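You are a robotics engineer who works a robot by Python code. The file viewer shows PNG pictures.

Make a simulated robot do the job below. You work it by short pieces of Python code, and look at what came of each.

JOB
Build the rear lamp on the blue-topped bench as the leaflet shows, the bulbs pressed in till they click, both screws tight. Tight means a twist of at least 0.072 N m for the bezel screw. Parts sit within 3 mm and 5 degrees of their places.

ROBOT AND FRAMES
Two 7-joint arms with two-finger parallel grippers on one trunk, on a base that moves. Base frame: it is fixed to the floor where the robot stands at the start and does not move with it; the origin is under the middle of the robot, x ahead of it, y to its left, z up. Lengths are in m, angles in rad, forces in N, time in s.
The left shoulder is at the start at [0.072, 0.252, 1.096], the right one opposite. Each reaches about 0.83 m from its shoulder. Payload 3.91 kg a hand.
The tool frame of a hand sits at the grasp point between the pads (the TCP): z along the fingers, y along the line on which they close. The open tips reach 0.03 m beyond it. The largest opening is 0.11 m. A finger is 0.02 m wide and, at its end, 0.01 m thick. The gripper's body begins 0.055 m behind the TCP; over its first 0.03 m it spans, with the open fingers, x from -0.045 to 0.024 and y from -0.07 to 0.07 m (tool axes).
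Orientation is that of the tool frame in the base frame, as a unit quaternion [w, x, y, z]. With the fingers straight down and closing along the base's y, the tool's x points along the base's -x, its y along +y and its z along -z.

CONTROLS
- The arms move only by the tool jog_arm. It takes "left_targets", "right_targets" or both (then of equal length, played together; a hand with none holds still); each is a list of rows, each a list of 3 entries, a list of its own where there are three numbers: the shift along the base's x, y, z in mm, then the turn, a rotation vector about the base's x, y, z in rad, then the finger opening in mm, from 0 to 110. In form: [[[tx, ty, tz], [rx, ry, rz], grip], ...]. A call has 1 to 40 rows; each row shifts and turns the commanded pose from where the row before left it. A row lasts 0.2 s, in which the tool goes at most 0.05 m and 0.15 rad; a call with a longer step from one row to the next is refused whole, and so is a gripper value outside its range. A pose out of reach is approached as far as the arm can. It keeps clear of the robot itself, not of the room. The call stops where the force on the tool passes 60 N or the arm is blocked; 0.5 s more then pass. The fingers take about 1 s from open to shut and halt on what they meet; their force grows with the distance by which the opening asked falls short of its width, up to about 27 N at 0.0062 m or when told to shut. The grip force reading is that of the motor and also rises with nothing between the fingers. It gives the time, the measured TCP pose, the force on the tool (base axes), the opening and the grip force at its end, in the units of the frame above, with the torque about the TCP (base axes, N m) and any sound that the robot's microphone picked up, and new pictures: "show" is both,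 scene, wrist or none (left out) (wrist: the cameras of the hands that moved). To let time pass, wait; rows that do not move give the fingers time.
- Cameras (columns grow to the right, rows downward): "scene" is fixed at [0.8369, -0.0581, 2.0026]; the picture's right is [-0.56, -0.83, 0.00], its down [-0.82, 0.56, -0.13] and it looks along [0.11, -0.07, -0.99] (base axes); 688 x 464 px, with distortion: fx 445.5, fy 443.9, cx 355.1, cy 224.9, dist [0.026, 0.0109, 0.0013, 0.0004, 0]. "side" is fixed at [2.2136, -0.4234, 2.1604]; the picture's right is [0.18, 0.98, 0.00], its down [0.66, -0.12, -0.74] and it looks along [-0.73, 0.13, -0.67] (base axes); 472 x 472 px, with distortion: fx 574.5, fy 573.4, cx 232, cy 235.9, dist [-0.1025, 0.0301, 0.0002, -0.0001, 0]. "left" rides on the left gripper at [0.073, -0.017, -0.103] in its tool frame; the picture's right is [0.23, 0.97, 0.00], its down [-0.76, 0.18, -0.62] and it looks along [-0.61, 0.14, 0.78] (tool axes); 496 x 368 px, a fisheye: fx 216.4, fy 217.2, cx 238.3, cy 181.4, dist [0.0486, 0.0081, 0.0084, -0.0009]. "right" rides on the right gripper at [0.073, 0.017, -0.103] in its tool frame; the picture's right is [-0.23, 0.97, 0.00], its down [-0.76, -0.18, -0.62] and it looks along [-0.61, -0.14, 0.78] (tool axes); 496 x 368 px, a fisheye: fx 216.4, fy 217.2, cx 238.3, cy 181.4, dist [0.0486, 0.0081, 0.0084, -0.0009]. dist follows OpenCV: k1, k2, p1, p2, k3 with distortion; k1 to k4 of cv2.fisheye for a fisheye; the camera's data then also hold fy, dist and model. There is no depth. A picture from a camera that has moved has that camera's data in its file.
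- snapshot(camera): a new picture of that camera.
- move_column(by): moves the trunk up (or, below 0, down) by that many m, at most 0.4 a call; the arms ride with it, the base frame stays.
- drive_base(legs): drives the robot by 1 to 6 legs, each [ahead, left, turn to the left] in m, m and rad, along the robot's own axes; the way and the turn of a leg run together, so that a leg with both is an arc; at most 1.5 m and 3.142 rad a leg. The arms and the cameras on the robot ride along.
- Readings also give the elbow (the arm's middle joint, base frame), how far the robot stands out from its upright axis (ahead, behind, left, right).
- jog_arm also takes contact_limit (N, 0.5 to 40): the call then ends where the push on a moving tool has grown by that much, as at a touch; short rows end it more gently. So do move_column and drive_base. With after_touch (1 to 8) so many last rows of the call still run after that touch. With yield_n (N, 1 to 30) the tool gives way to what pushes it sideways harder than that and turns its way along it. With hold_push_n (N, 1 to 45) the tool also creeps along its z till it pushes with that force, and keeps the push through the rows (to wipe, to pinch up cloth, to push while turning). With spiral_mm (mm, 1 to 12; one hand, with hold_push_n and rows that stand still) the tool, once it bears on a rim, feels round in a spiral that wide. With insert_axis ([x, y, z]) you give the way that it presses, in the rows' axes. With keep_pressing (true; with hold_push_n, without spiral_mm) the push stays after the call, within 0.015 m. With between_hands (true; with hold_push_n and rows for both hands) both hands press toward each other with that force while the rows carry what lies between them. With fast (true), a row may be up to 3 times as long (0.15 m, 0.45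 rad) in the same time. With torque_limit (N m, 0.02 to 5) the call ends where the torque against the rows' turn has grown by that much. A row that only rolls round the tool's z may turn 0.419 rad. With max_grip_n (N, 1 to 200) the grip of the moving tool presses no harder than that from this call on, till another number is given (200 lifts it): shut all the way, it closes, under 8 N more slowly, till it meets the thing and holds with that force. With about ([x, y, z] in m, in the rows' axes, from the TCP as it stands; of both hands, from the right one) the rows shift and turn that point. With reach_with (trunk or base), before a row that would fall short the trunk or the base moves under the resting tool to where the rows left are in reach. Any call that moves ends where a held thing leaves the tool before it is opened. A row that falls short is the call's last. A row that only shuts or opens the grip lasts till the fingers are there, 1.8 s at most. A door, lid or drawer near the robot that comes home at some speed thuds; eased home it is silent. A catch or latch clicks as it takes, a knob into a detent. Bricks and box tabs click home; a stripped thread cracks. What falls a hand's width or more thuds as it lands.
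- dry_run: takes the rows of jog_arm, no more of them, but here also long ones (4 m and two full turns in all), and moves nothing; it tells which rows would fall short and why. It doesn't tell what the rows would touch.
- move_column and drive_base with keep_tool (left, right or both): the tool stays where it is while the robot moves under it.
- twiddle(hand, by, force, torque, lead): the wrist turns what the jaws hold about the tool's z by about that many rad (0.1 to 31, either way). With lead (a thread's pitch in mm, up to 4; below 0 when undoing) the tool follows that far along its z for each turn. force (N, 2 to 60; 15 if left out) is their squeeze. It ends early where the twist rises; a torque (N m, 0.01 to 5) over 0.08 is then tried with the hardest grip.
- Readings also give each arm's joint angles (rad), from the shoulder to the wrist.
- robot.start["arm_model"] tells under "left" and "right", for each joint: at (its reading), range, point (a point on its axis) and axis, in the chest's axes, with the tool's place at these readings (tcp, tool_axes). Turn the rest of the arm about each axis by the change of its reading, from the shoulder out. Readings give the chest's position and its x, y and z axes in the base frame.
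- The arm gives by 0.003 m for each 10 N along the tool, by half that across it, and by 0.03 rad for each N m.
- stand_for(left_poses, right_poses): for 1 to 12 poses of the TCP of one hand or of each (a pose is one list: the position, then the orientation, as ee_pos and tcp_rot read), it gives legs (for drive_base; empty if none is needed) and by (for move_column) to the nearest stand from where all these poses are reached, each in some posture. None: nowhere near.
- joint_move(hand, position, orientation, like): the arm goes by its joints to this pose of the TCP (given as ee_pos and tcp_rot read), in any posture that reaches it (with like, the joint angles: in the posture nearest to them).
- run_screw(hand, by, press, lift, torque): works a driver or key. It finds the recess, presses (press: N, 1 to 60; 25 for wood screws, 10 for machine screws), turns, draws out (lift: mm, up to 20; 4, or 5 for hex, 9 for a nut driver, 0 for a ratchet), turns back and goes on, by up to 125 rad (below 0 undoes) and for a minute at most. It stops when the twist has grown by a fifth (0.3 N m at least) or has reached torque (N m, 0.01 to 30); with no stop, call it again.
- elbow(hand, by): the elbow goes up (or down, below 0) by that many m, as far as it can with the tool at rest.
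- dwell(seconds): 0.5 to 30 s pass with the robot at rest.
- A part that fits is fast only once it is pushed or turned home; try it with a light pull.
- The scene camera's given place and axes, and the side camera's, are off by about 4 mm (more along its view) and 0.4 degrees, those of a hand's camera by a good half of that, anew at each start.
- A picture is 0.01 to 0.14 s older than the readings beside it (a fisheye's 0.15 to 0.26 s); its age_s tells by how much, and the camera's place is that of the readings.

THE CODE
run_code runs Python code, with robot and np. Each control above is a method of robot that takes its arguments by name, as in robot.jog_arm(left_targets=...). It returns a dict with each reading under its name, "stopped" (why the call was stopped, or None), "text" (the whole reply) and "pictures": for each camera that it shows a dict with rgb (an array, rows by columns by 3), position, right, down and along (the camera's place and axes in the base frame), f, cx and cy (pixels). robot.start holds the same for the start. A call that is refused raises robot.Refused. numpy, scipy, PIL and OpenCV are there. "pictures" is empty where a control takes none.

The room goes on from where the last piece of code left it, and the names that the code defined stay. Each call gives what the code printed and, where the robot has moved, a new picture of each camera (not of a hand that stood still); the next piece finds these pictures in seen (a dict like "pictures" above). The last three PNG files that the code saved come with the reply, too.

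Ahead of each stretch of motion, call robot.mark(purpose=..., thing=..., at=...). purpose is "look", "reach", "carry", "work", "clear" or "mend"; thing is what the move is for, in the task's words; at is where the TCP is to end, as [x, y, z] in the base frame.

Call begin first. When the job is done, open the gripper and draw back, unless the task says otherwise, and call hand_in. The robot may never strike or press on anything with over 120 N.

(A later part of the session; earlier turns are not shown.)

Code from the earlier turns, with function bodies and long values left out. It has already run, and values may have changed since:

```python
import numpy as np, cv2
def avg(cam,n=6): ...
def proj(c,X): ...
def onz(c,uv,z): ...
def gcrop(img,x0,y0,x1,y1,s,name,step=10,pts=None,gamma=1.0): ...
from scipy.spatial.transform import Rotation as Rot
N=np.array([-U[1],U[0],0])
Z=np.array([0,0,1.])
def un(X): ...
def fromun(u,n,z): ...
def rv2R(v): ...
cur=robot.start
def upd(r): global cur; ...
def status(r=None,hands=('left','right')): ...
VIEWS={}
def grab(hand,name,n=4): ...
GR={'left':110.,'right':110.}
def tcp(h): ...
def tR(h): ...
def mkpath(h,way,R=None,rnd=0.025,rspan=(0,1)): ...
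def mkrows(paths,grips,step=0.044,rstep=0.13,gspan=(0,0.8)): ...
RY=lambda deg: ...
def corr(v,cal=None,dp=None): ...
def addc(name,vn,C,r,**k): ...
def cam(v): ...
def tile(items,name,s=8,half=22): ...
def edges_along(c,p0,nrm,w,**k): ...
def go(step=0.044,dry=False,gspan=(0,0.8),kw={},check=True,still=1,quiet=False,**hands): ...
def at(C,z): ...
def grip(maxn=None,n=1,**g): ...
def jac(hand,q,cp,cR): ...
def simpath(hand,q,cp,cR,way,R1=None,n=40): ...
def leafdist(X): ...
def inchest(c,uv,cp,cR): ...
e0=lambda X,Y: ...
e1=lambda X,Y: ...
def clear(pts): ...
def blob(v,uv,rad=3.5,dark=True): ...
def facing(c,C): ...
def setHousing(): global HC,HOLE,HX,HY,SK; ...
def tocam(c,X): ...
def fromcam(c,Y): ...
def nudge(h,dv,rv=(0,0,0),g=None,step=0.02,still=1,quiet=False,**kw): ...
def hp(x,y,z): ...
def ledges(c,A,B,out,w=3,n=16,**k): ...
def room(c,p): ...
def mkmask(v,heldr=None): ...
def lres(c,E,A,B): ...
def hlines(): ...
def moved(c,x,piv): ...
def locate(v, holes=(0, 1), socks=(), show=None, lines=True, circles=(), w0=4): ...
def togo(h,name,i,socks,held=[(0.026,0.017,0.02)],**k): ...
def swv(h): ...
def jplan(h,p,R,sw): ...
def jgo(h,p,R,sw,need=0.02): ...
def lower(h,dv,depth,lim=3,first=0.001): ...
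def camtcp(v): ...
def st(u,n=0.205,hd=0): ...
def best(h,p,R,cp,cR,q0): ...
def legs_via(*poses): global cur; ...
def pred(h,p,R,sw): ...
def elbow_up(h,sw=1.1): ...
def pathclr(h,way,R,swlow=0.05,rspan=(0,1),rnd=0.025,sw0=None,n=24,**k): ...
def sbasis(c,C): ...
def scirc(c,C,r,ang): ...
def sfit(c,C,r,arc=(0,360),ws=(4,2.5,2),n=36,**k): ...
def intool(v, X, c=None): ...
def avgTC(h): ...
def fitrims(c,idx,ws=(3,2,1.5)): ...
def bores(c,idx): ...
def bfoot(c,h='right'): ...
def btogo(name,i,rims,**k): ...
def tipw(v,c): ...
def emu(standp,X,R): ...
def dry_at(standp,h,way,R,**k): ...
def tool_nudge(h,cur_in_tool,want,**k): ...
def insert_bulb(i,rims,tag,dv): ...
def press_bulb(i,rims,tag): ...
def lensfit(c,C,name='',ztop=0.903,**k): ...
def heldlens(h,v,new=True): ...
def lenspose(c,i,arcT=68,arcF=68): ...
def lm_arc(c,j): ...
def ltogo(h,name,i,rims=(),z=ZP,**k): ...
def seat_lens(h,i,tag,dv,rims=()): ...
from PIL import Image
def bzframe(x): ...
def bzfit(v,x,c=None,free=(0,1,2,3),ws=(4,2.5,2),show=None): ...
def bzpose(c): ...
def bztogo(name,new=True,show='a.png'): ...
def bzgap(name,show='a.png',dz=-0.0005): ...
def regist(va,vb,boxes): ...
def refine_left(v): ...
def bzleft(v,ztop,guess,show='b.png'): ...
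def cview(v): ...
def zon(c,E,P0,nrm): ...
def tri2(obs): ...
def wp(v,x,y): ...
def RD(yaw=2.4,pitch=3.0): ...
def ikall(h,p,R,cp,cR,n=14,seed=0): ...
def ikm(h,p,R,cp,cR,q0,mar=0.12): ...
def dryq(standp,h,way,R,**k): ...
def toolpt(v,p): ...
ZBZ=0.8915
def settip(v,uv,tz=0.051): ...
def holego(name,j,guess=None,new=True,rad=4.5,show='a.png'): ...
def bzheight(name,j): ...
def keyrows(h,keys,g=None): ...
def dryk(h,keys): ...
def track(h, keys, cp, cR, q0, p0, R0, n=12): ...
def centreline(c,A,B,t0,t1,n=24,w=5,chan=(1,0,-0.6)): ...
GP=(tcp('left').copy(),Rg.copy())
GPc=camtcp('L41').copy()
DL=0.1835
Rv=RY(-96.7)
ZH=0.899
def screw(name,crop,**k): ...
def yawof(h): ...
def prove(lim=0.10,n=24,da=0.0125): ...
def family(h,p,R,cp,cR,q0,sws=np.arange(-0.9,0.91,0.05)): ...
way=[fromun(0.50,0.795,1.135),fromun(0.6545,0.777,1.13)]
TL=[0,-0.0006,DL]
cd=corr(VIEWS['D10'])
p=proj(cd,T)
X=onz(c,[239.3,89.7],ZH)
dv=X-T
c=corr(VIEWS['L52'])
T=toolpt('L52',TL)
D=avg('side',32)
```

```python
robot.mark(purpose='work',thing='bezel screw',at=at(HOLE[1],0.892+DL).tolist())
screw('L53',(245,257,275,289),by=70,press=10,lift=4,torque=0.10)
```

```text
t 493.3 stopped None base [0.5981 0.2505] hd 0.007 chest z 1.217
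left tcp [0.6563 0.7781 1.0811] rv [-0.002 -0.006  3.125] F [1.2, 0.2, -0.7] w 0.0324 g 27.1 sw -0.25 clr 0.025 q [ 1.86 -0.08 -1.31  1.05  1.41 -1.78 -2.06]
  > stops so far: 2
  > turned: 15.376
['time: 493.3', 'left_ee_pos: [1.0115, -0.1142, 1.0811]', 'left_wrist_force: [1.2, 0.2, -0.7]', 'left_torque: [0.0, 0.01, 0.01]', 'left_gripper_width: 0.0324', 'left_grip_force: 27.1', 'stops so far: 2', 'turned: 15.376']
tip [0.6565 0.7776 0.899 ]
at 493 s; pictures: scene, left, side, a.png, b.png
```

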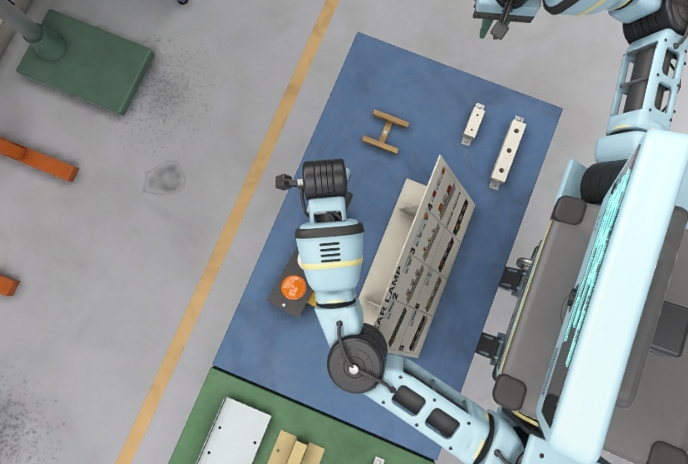

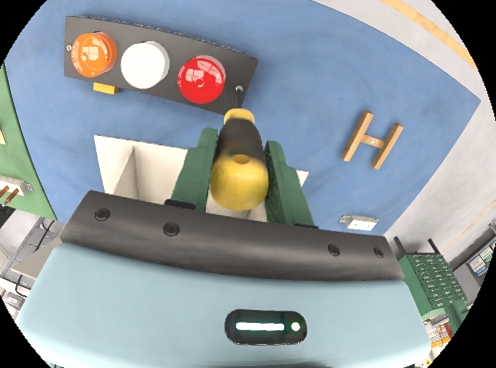

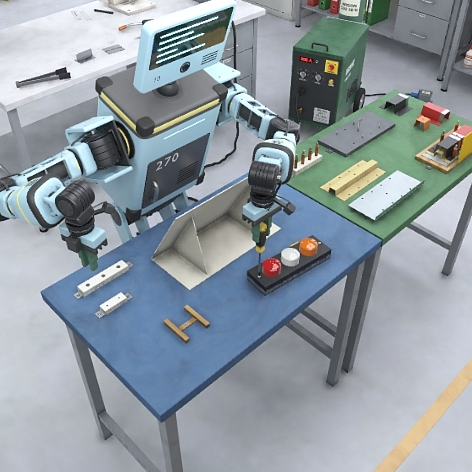

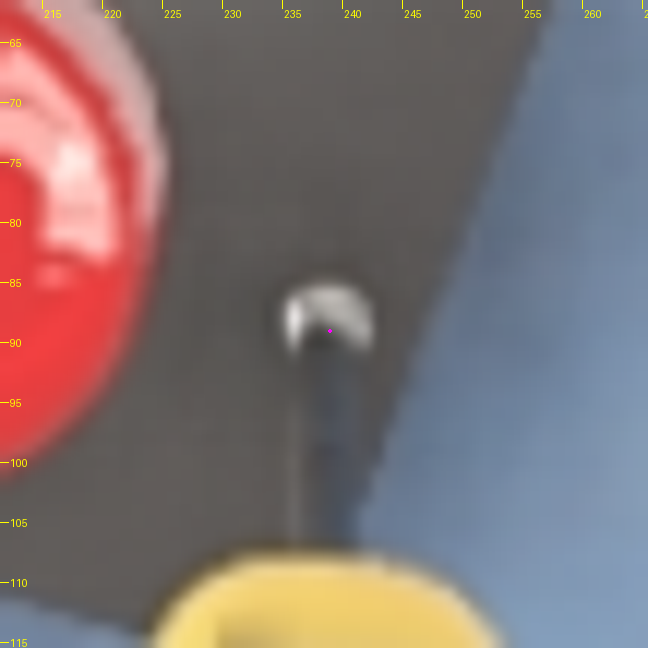

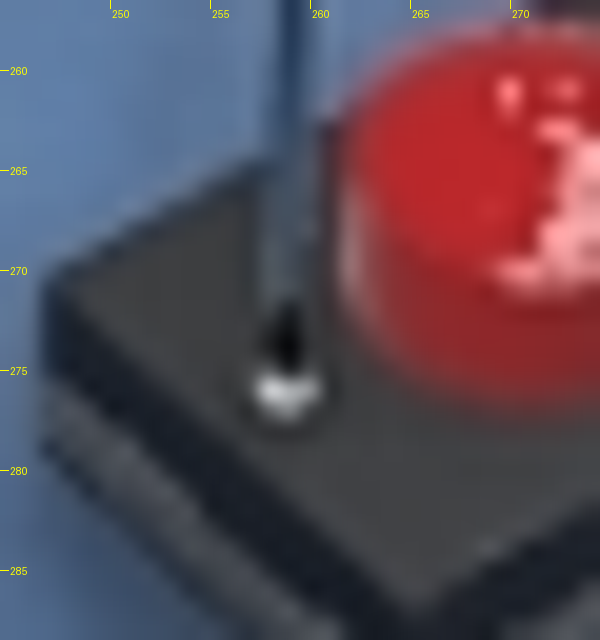

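```python
screw('L54',(245,257,275,289),by=70,press=10,lift=4,torque=0.10)
```

```text
t 541.0 stopped None base [0.5981 0.2505] hd 0.007 chest z 1.2157
left tcp [0.6564 0.7782 1.0801] rv [-0.002  0.004 -2.808] F [-0.2, -0.3, -0.6] w 0.0323 g 27.2 sw -0.25 clr 0.023 q [ 1.86 -0.08 -1.3   1.05  1.41 -1.79 -1.71]
  > stops so far: 2
  > turned: 15.917
['time: 541.0', 'left_ee_pos: [1.0116, -0.1142, 1.0801]', 'left_wrist_force: [-0.2, -0.3, -0.6]', 'left_torque: [-0.02, 0.01, -0.03]', 'left_gripper_width: 0.0323', 'left_grip_force: 27.2', 'stops so far: 2', 'turned: 15.917']
tip [0.6556 0.7767 0.8971]
at 541 s; pictures: scene, left, side, a.png, b.png
```

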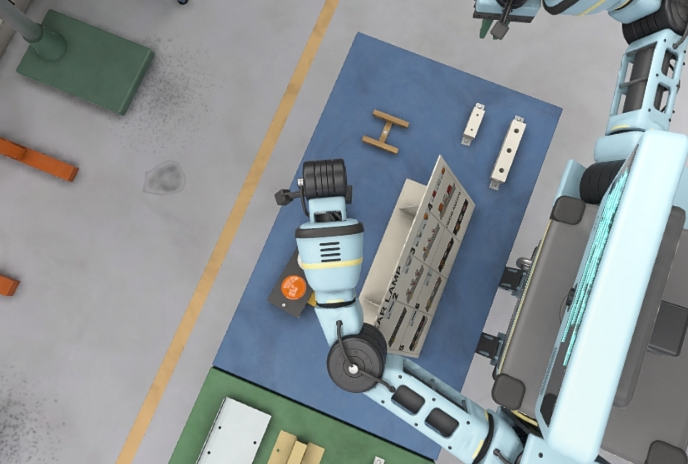

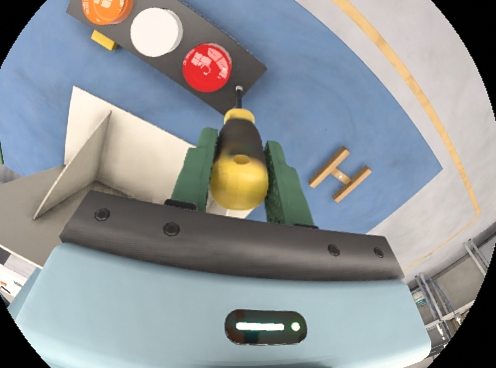

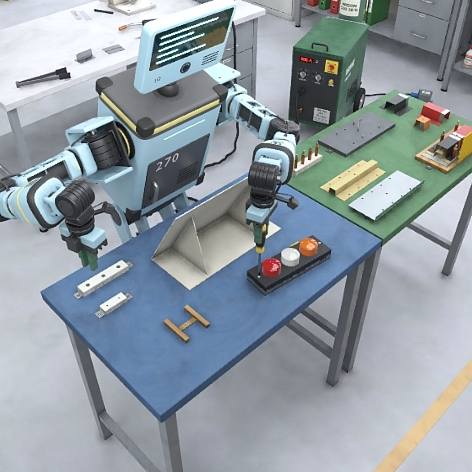

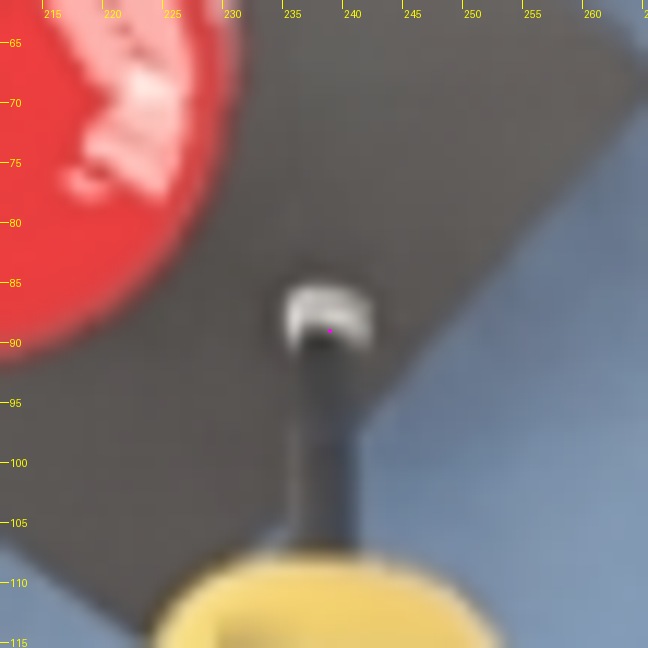

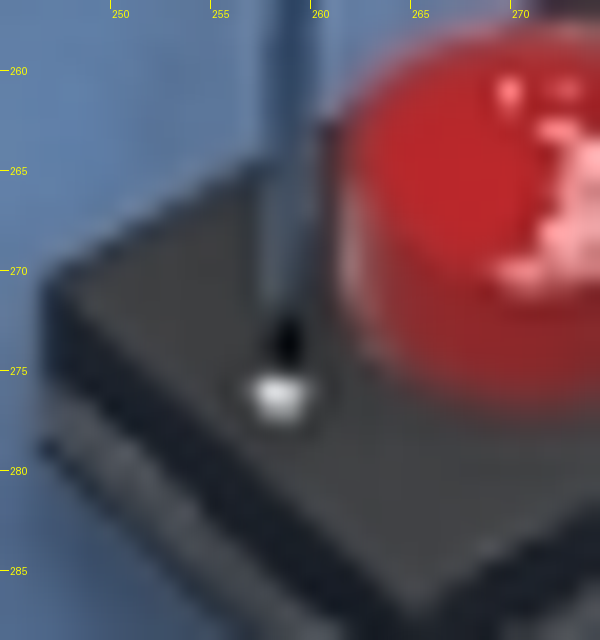

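```python
screw('L55',(245,257,275,289),by=70,press=10,lift=4,torque=0.10)
```

```text
t 548.2 stopped the twist has grown base [0.5982 0.2506] hd 0.007 chest z 1.2177
left tcp [0.6555 0.7783 1.0745] rv [-0.002 -0.006 -1.242] F [0.6, 0.2, -0.8] w 0.0323 g 27.4 sw -0.28 clr 0.017 q [ 1.83 -0.08 -1.28  1.04  1.38 -1.79 -0.15]
  > stops so far: 2
  > turned: 1.309
  > stopped: the twist has grown
['time: 548.2', 'left_ee_pos: [1.0112, -0.1134, 1.0745]', 'left_wrist_force: [0.6, 0.2, -0.8]', 'left_torque: [-0.05, 0.03, -0.02]', 'left_gripper_width: 0.0323', 'left_grip_force: 27.4', 'stops so far: 2', 'turned: 1.309', 'stopped: the twist has grown']
tip [0.6567 0.776  0.8906]
at 548 s; pictures: scene, left, side, a.png, b.png
```

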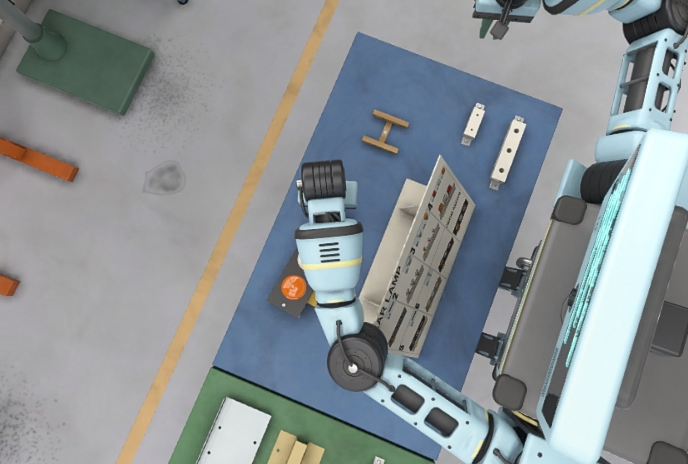

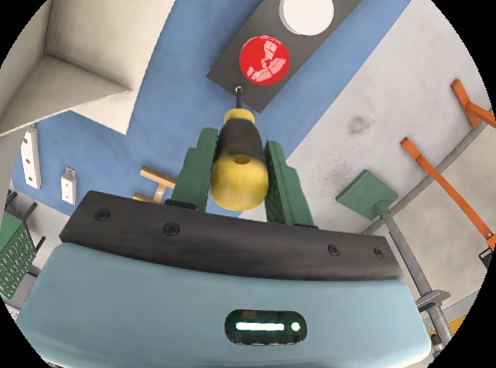

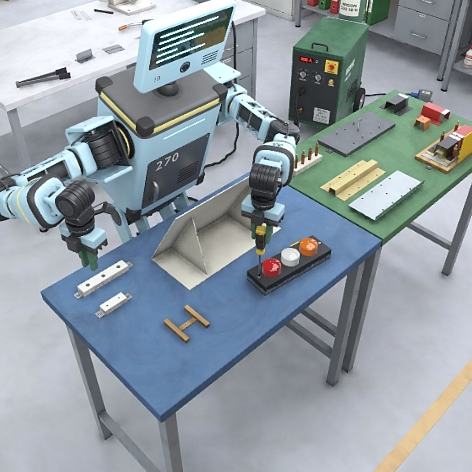

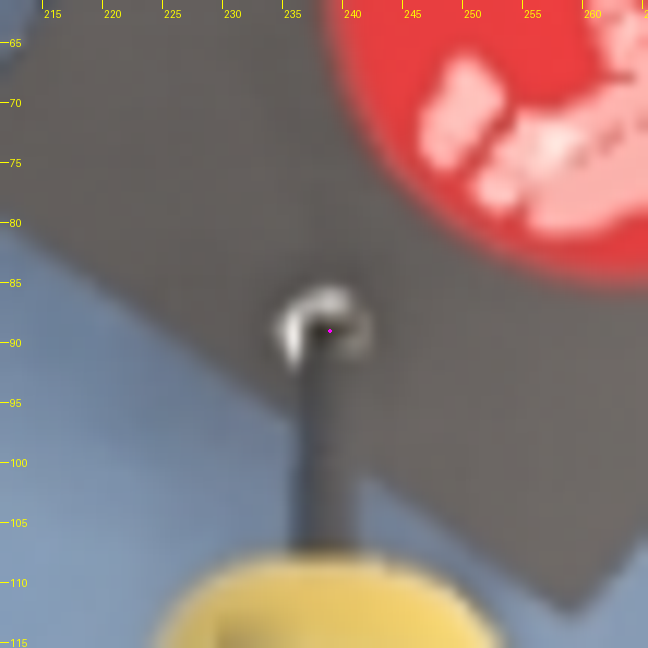

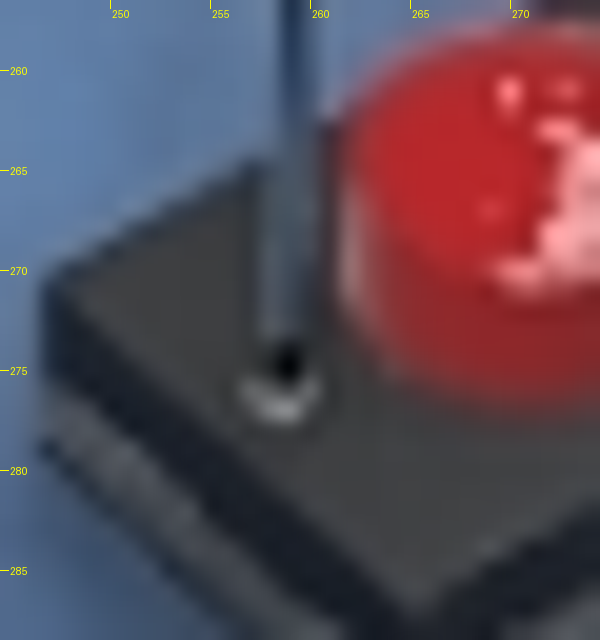

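```python
prove();status(hands=('left',))
```

```text
rolled 0.092
['time: 551.7', 'left_ee_pos: [1.0101, -0.1143, 1.0732]', 'left_wrist_force: [-0.7, -1.5, -1.1]', 'left_torque: [-0.07, 0.05, 0.05]', 'left_gripper_width: 0.0323', 'left_grip_force: 26.7', "left joints allow a turn about the tool's z of: [2.793, -3.316]", 'stops so far: 2', 'stopped in row 12 (left hand): the torque grew by the amount asked; the commanded pose is now the measured one']
t 551.7 stopped stopped in row 12 (left hand): the torque grew by the amount asked; the commanded pose is now the measured one base [0.5982 0.2506] hd 0.007 chest z 1.2176
left tcp [0.6556 0.7769 1.0732] rv [ 0.004 -0.003 -1.334] F [-0.7, -1.5, -1.1] w 0.0323 g 26.7 sw -0.29 clr 0.016 q [ 1.82 -0.08 -1.28  1.06  1.38 -1.79 -0.23]
  > left joints allow a turn about the tool's z of: [2.793, -3.316]
  > stops so far: 2
  > stopped in row 12 (left hand): the torque grew by the amount asked; the commanded pose is now the measured one
at 552 s; pictures: scene, left, side
```

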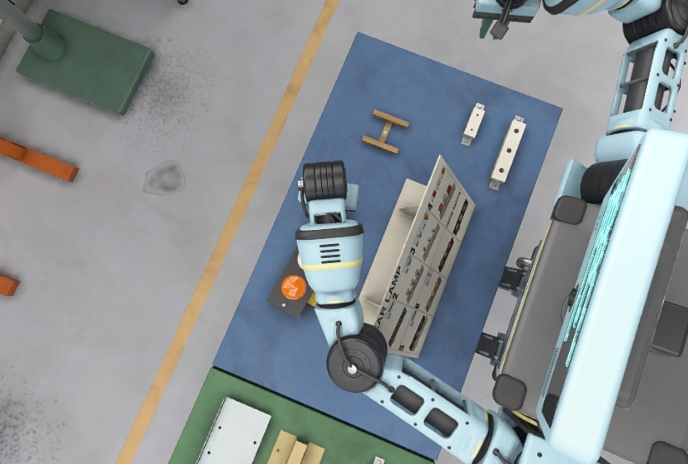

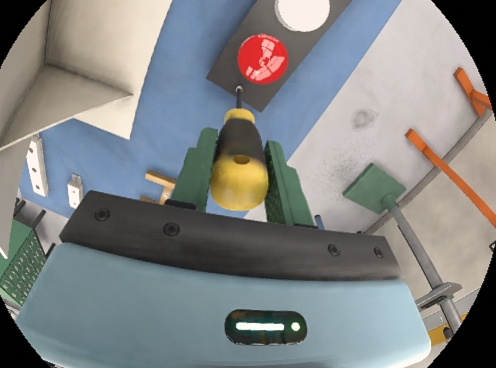

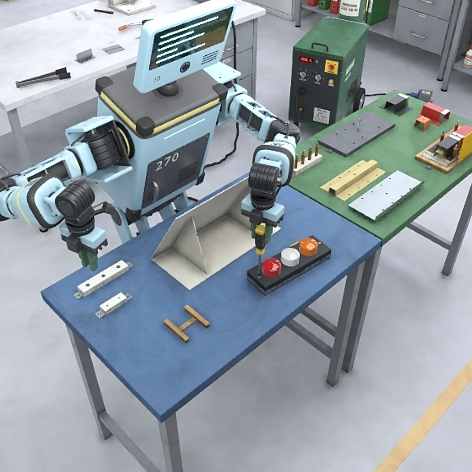

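```python
way=[at(tcp('left'),1.125),fromun(0.60,0.785,1.14),fromun(0.295,0.79,1.135)]
pathclr('left',way,Rv,swlow=-0.35,rspan=(0.15,1),rnd=0.02)
robot.mark(purpose='carry',thing='screwdriver',at=way[-1].tolist())
go(left=dict(way=way,R=Rv,rspan=(0.15,1),rnd=0.02),still=1)
grab('left','L56',8)
Gp,Rp=GP
for nB in(-0.08,-0.12,-0.16):
    SB=(0.60,nB,0.0)
    w=[emu(SB,p,Rp)[0] for p in(fromun(0.275,0.375,1.02),Gp+0.035*Z-0.004*N,Gp)]
    rows=mkrows({'left':mkpath('left',w,emu(SB,Gp,Rp)[1],0.03,(0,0.87))},{'left':None},0.044)
    print(nB,robot.dry_run(**rows)['text'][:250])
```

```text
arm clr 0.016 at [0.66 0.78 1.07] hand clr 0.102 ik err 0.000
t 554.7 stopped None base [0.5981 0.2505] hd 0.007 chest z 1.2172
left tcp [0.2949 0.787  1.1364] rv [ 0.007  0.007 -1.685] F [0.2, -0.6, -0.9] w 0.0323 g 27.2 sw -0.13 clr 0.194 q [ 2.01  0.79 -1.42  1.46  1.63 -1.81 -1.01]
  > left joints allow a turn about the tool's z of: [1.92, -4.014]
  > stops so far: 2
-0.08 every row is in reach
-0.12 every row is in reach
-0.16 every row is in reach
at 555 s; pictures: scene, left, side
```

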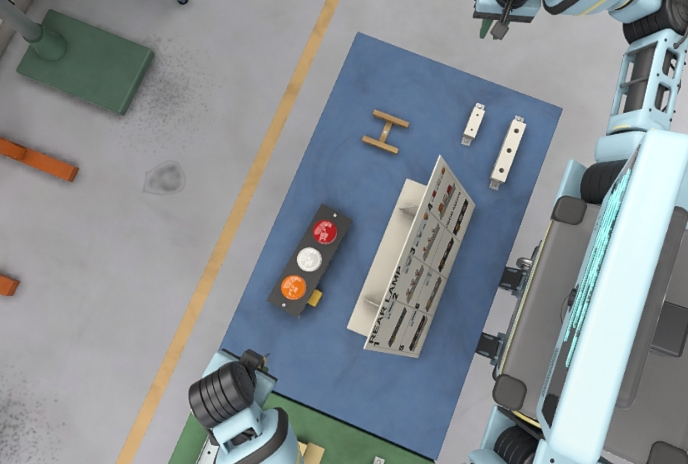

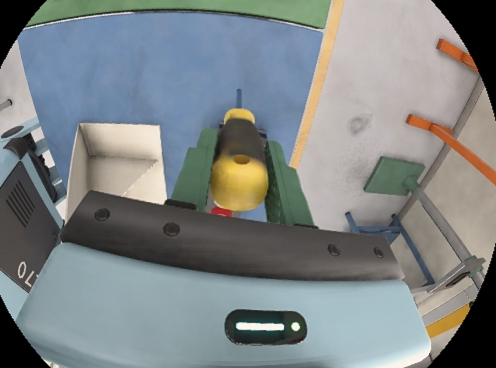

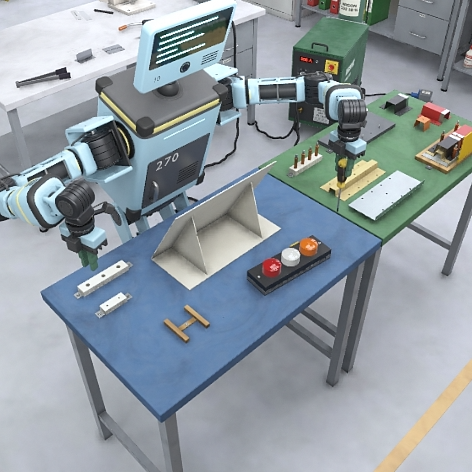

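```python
robot.mark(purpose='carry',thing='screwdriver',at=Gp.tolist())
upd(robot.drive_base(legs=legs_via((0.60,-0.15,0.0))));status()
way=[fromun(0.275,0.375,1.02),Gp+0.04*Z-0.004*N,Gp+0.011*Z-0.003*N];rs=(0,0.88)
p=mkpath('left',way,Rp,0.03,rs);R0=tR('left');tips=[]
for f in np.linspace(0,1,21):
    X=p['X'][int(f*399)];Rr=rv2R(p['rv']*np.clip((f-rs[0])/(rs[1]-rs[0]),0,1))@R0;tips.append(un(X+DL*Rr[:,2]))
tips=np.array(tips);print(tips.min(0),tips.max(0),tips[:,2].round(3))
if tips[:,2].min()>0.864 and tips[:,0].min()>0.19:
    go(left=dict(way=way,R=Rp,rspan=rs,rnd=0.03),still=3)
    print(Rot.from_matrix(tR('left')@Rp.T).as_rotvec(),un(cur['left_elbow']))
    grab('left','L57',8)
    Image.fromarray(np.hstack([VIEWS['L41']['rgb'],VIEWS['L57']['rgb']]).astype(np.uint8)).resize((1488,552)).save('a.png');print(un(camtcp('L57')),un(GPc))
```

```text
t 557.5 stopped None base [ 0.6034 -0.144 ] hd -0.006 chest z 1.2173
left tcp [0.3035 0.4007 1.1374] rv [ 0.006  0.003 -1.698] F [0.3, 0.0, -1.7] w 0.0323 g 27.1 sw -0.13 clr 0.261 q [ 2.01  0.78 -1.42  1.45  1.64 -1.82 -1.01]
right tcp [1.1153 0.1988 1.1468] rv [-0.001  0.005 -1.31 ] F [0.2, -1.2, 0.8] w 0.0173 g 0.0 sw -0.25 clr 0.496 q [ 2.3   1.56 -1.6   1.9  -1.44  1.94 -1.48]
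  > stops so far: 2
[0.2163 0.4017 0.8676] [0.3039 0.55   0.9539] [0.954 0.943 0.932 0.924 0.916 0.91  0.905 0.902 0.899 0.898 0.897 0.897 0.897 0.897 0.898 0.899 0.899 0.899 0.894 0.881 0.868]
t 562.2 stopped None base [ 0.6034 -0.1442] hd -0.006 chest z 1.2178
left tcp [0.2585 0.367  0.8798] rv [-0.068  2.116 -2.264] F [0.4, 0.5, -0.3] w 0.0323 g 26.5 sw 0.47 clr 0.258 q [ 1.43  1.02 -2.08  1.85 -0.82 -1.26 -0.82]
  > left joints allow a turn about the tool's z of: [2.269, -4.014]
  > stops so far: 2
[0.0009 0.0043 0.0033] [0.0817 0.0691 1.1121]
[0.2587 0.3671 0.8802] [0.2588 0.3696 0.8684]
at 562 s; pictures: scene, right, left, side, a.png
```

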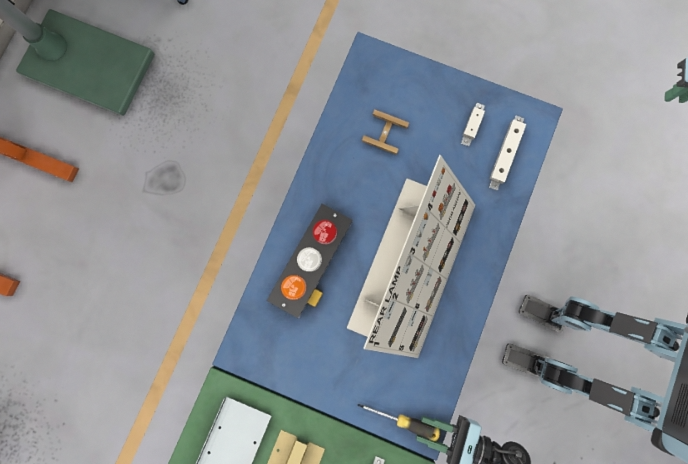

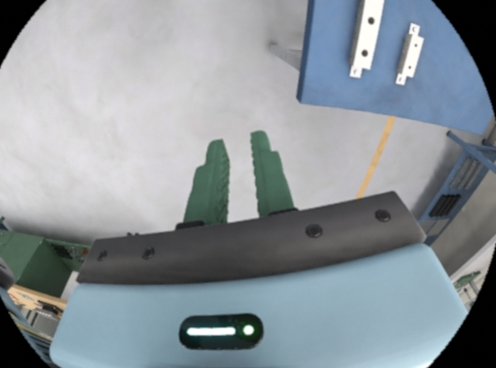

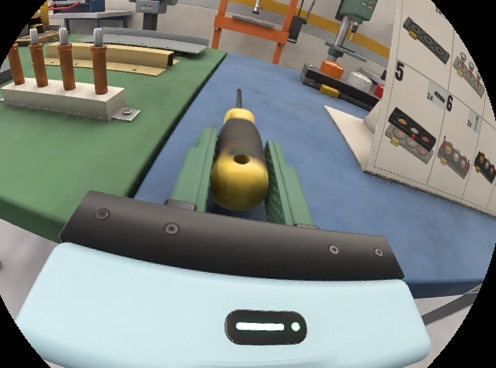

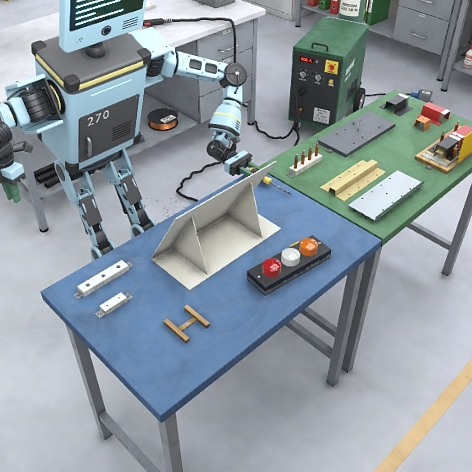

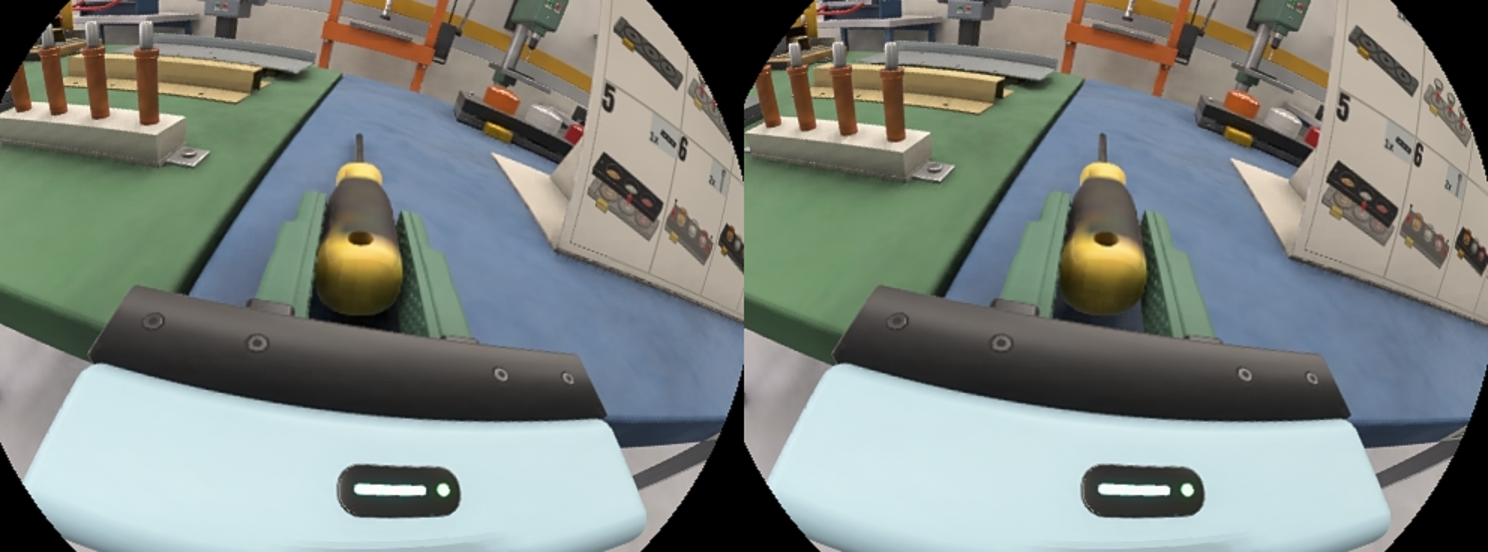

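```python
rows=[[[0,0,-3.5],[0,0,0],0]]*2+[[[0,0,-1.6],[0,0,0],0]]*3+[[[0,0,0],[0,0,0],0]]*2
upd(robot.jog_arm(left_targets=rows,contact_limit=4));status(hands=('left',))
print([l for l in cur['text'].split('\n') if 'left_torque' in l or 'sound' in l.lower() or 'left_mean' in l])
if tcp('left')[2]<0.8705:
    robot.mark(purpose='clear',thing='screwdriver',at=tcp('left').tolist())
    grip(n=3,left=48);print([l for l in cur['text'].split('\n') if 'sound' in l.lower() or 'heard' in l.lower()])
```

```text
t 563.8 stopped None base [ 0.6034 -0.1442] hd -0.006 chest z 1.2178
left tcp [0.2584 0.3657 0.8695] rv [-0.065  2.117 -2.265] F [0.3, -0.1, 0.8] w 0.0323 g 26.7 sw 0.49 clr 0.257 q [ 1.4   1.   -2.08  1.82 -0.83 -1.27 -0.8 ]
  > left joints allow a turn about the tool's z of: [2.269, -4.014]
  > stops so far: 2
['left_mean force: [0.13, -0.44, 0.23]', 'left_torque: [-0.03, 0.01, -0.03]']
t 564.8 stopped None base [ 0.6034 -0.1442] hd -0.006 chest z 1.2178
left tcp [0.2583 0.3663 0.8678] rv [-0.065  2.115 -2.264] F [0.1, 0.0, 0.2] w 0.0483 g 0.0 sw 0.49 clr 0.257 q [ 1.4   0.99 -2.08  1.81 -0.83 -1.27 -0.8 ]
  > left joints allow a turn about the tool's z of: [2.269, -4.014]
  > stops so far: 2
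[]
at 565 s; pictures: scene, left, side
```

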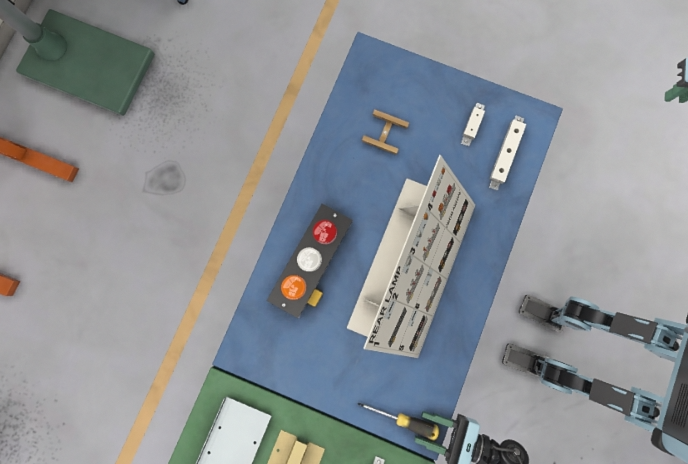

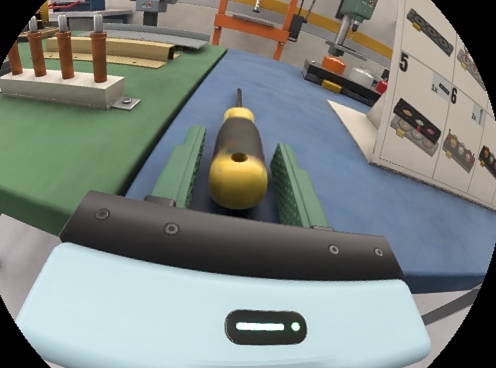

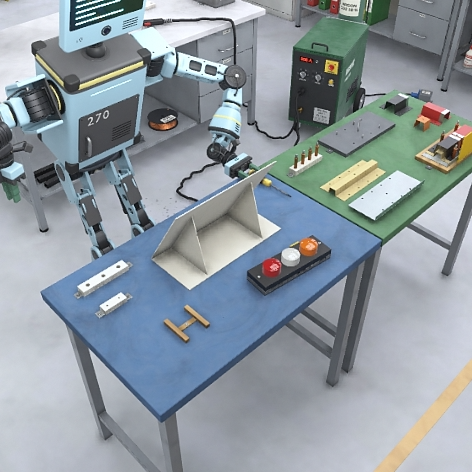

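```python
way=[tcp('left')+0.035*Z-0.012*N,fromun(0.262,0.30,0.96)]
robot.mark(purpose='clear',thing='screwdriver',at=way[-1].tolist())
rows=mkrows({'left':mkpath('left',way,None,0.02,(0,1))},{'left':80},0.03,gspan=(0.3,1.0))
rows['left_targets']+=[[[0,0,0],[0,0,0],80.]]*2
rows['right_targets']=[[[0,0,0],[0,0,0],80.]]*len(rows['left_targets'])
t=robot.dry_run(**rows)['text'];print(t)
if t=='every row is in reach':
    upd(robot.jog_arm(**rows));GR.update(left=80.,right=80.);status()
VIEWS['S4']=dict(avg('scene',16),hand='scene');VIEWS['D12']=dict(avg('side',24),hand='side');grab('left','L58',12)
Image.fromarray(np.hstack([VIEWS['S0']['rgb'][20:464,160:580],VIEWS['S4']['rgb'][20:464,160:580]]).astype(np.uint8)).resize((1680,888),Image.BICUBIC).save('a.png')
gcrop(VIEWS['D12']['rgb'],238,225,342,303,11,'b.png',gamma=0.8)
Image.fromarray(np.hstack([VIEWS['D0']['rgb'],VIEWS['D12']['rgb']]).astype(np.uint8)).resize((1652,826),Image.BICUBIC).save('c.png')
```

```text
every row is in reach
t 566.5 stopped None base [ 0.6034 -0.1442] hd -0.006 chest z 1.2154
left tcp [0.2629 0.3011 0.9593] rv [-0.061  2.114 -2.26 ] F [-0.2, -0.7, 0.7] w 0.0803 g 0.0 sw 0.41 clr 0.333 q [ 1.51  1.25 -2.09  2.25 -0.81 -1.32 -1.02]
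right tcp [1.1154 0.1992 1.1464] rv [-0.003  0.005 -1.31 ] F [0.3, 0.5, 0.1] w 0.0796 g 0.0 sw -0.25 clr 0.495 q [ 2.31  1.56 -1.6   1.9  -1.43  1.94 -1.48]
  > left joints allow a turn about the tool's z of: [2.094, -4.189]
  > right joints allow a turn about the tool's z of: [4.363, -1.396]
  > stops so far: 2
at 567 s; pictures: scene, right, left, side, a.png, b.png, c.png
```

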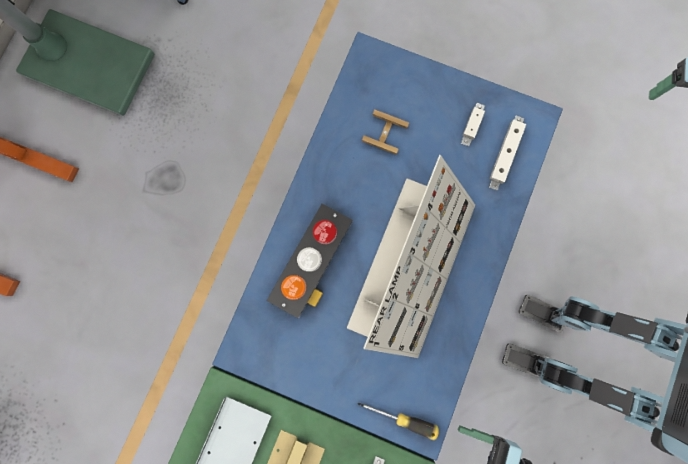

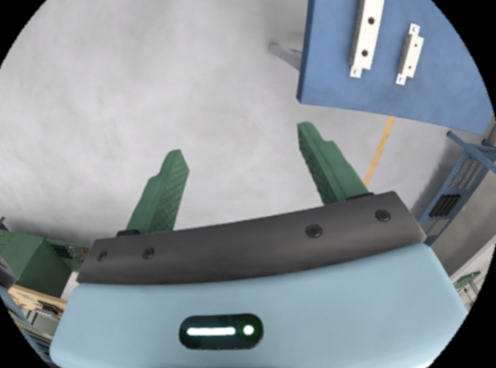

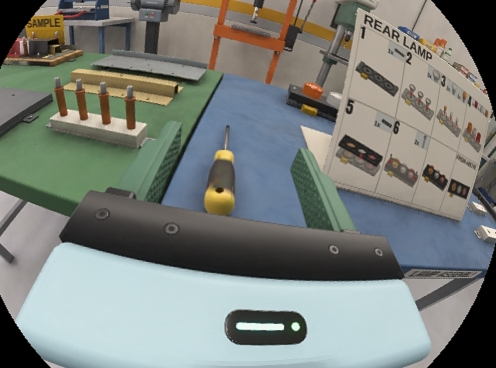

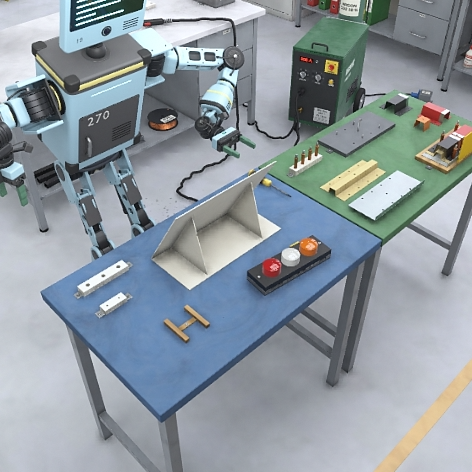

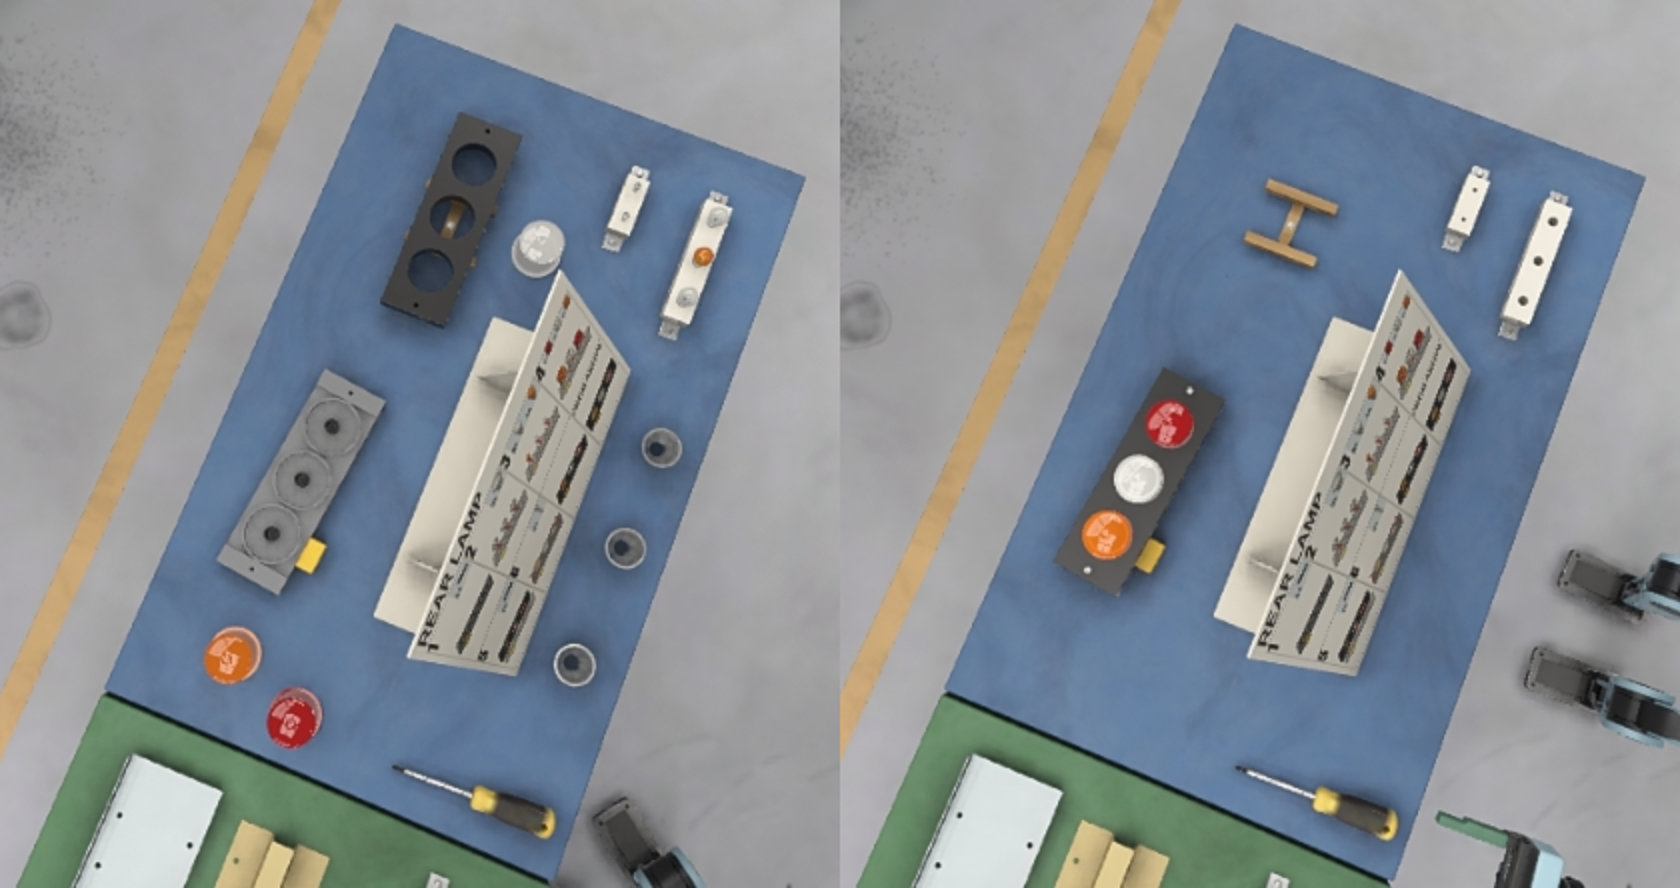

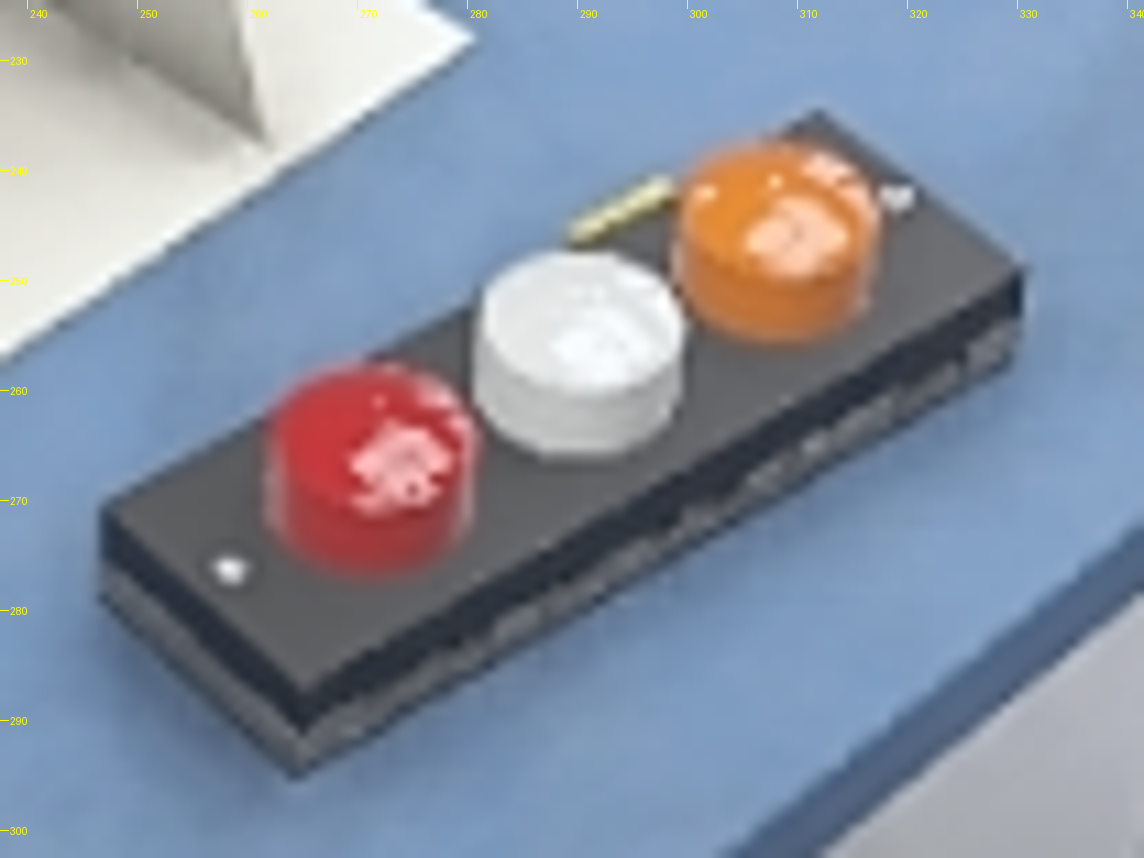

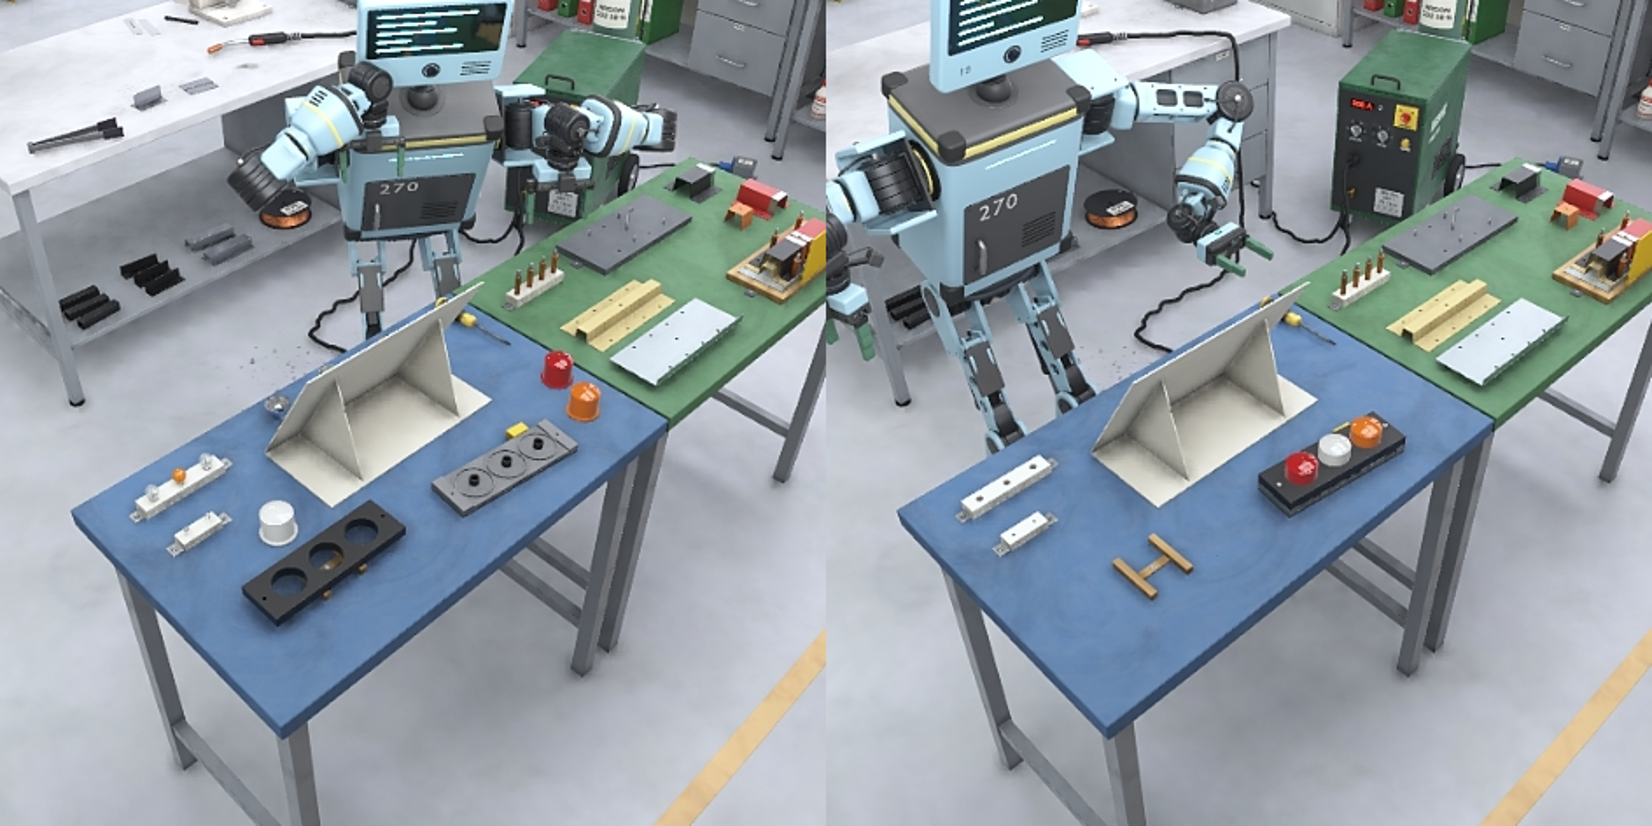

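Request:
hand_in()

```text
Handed in.
```

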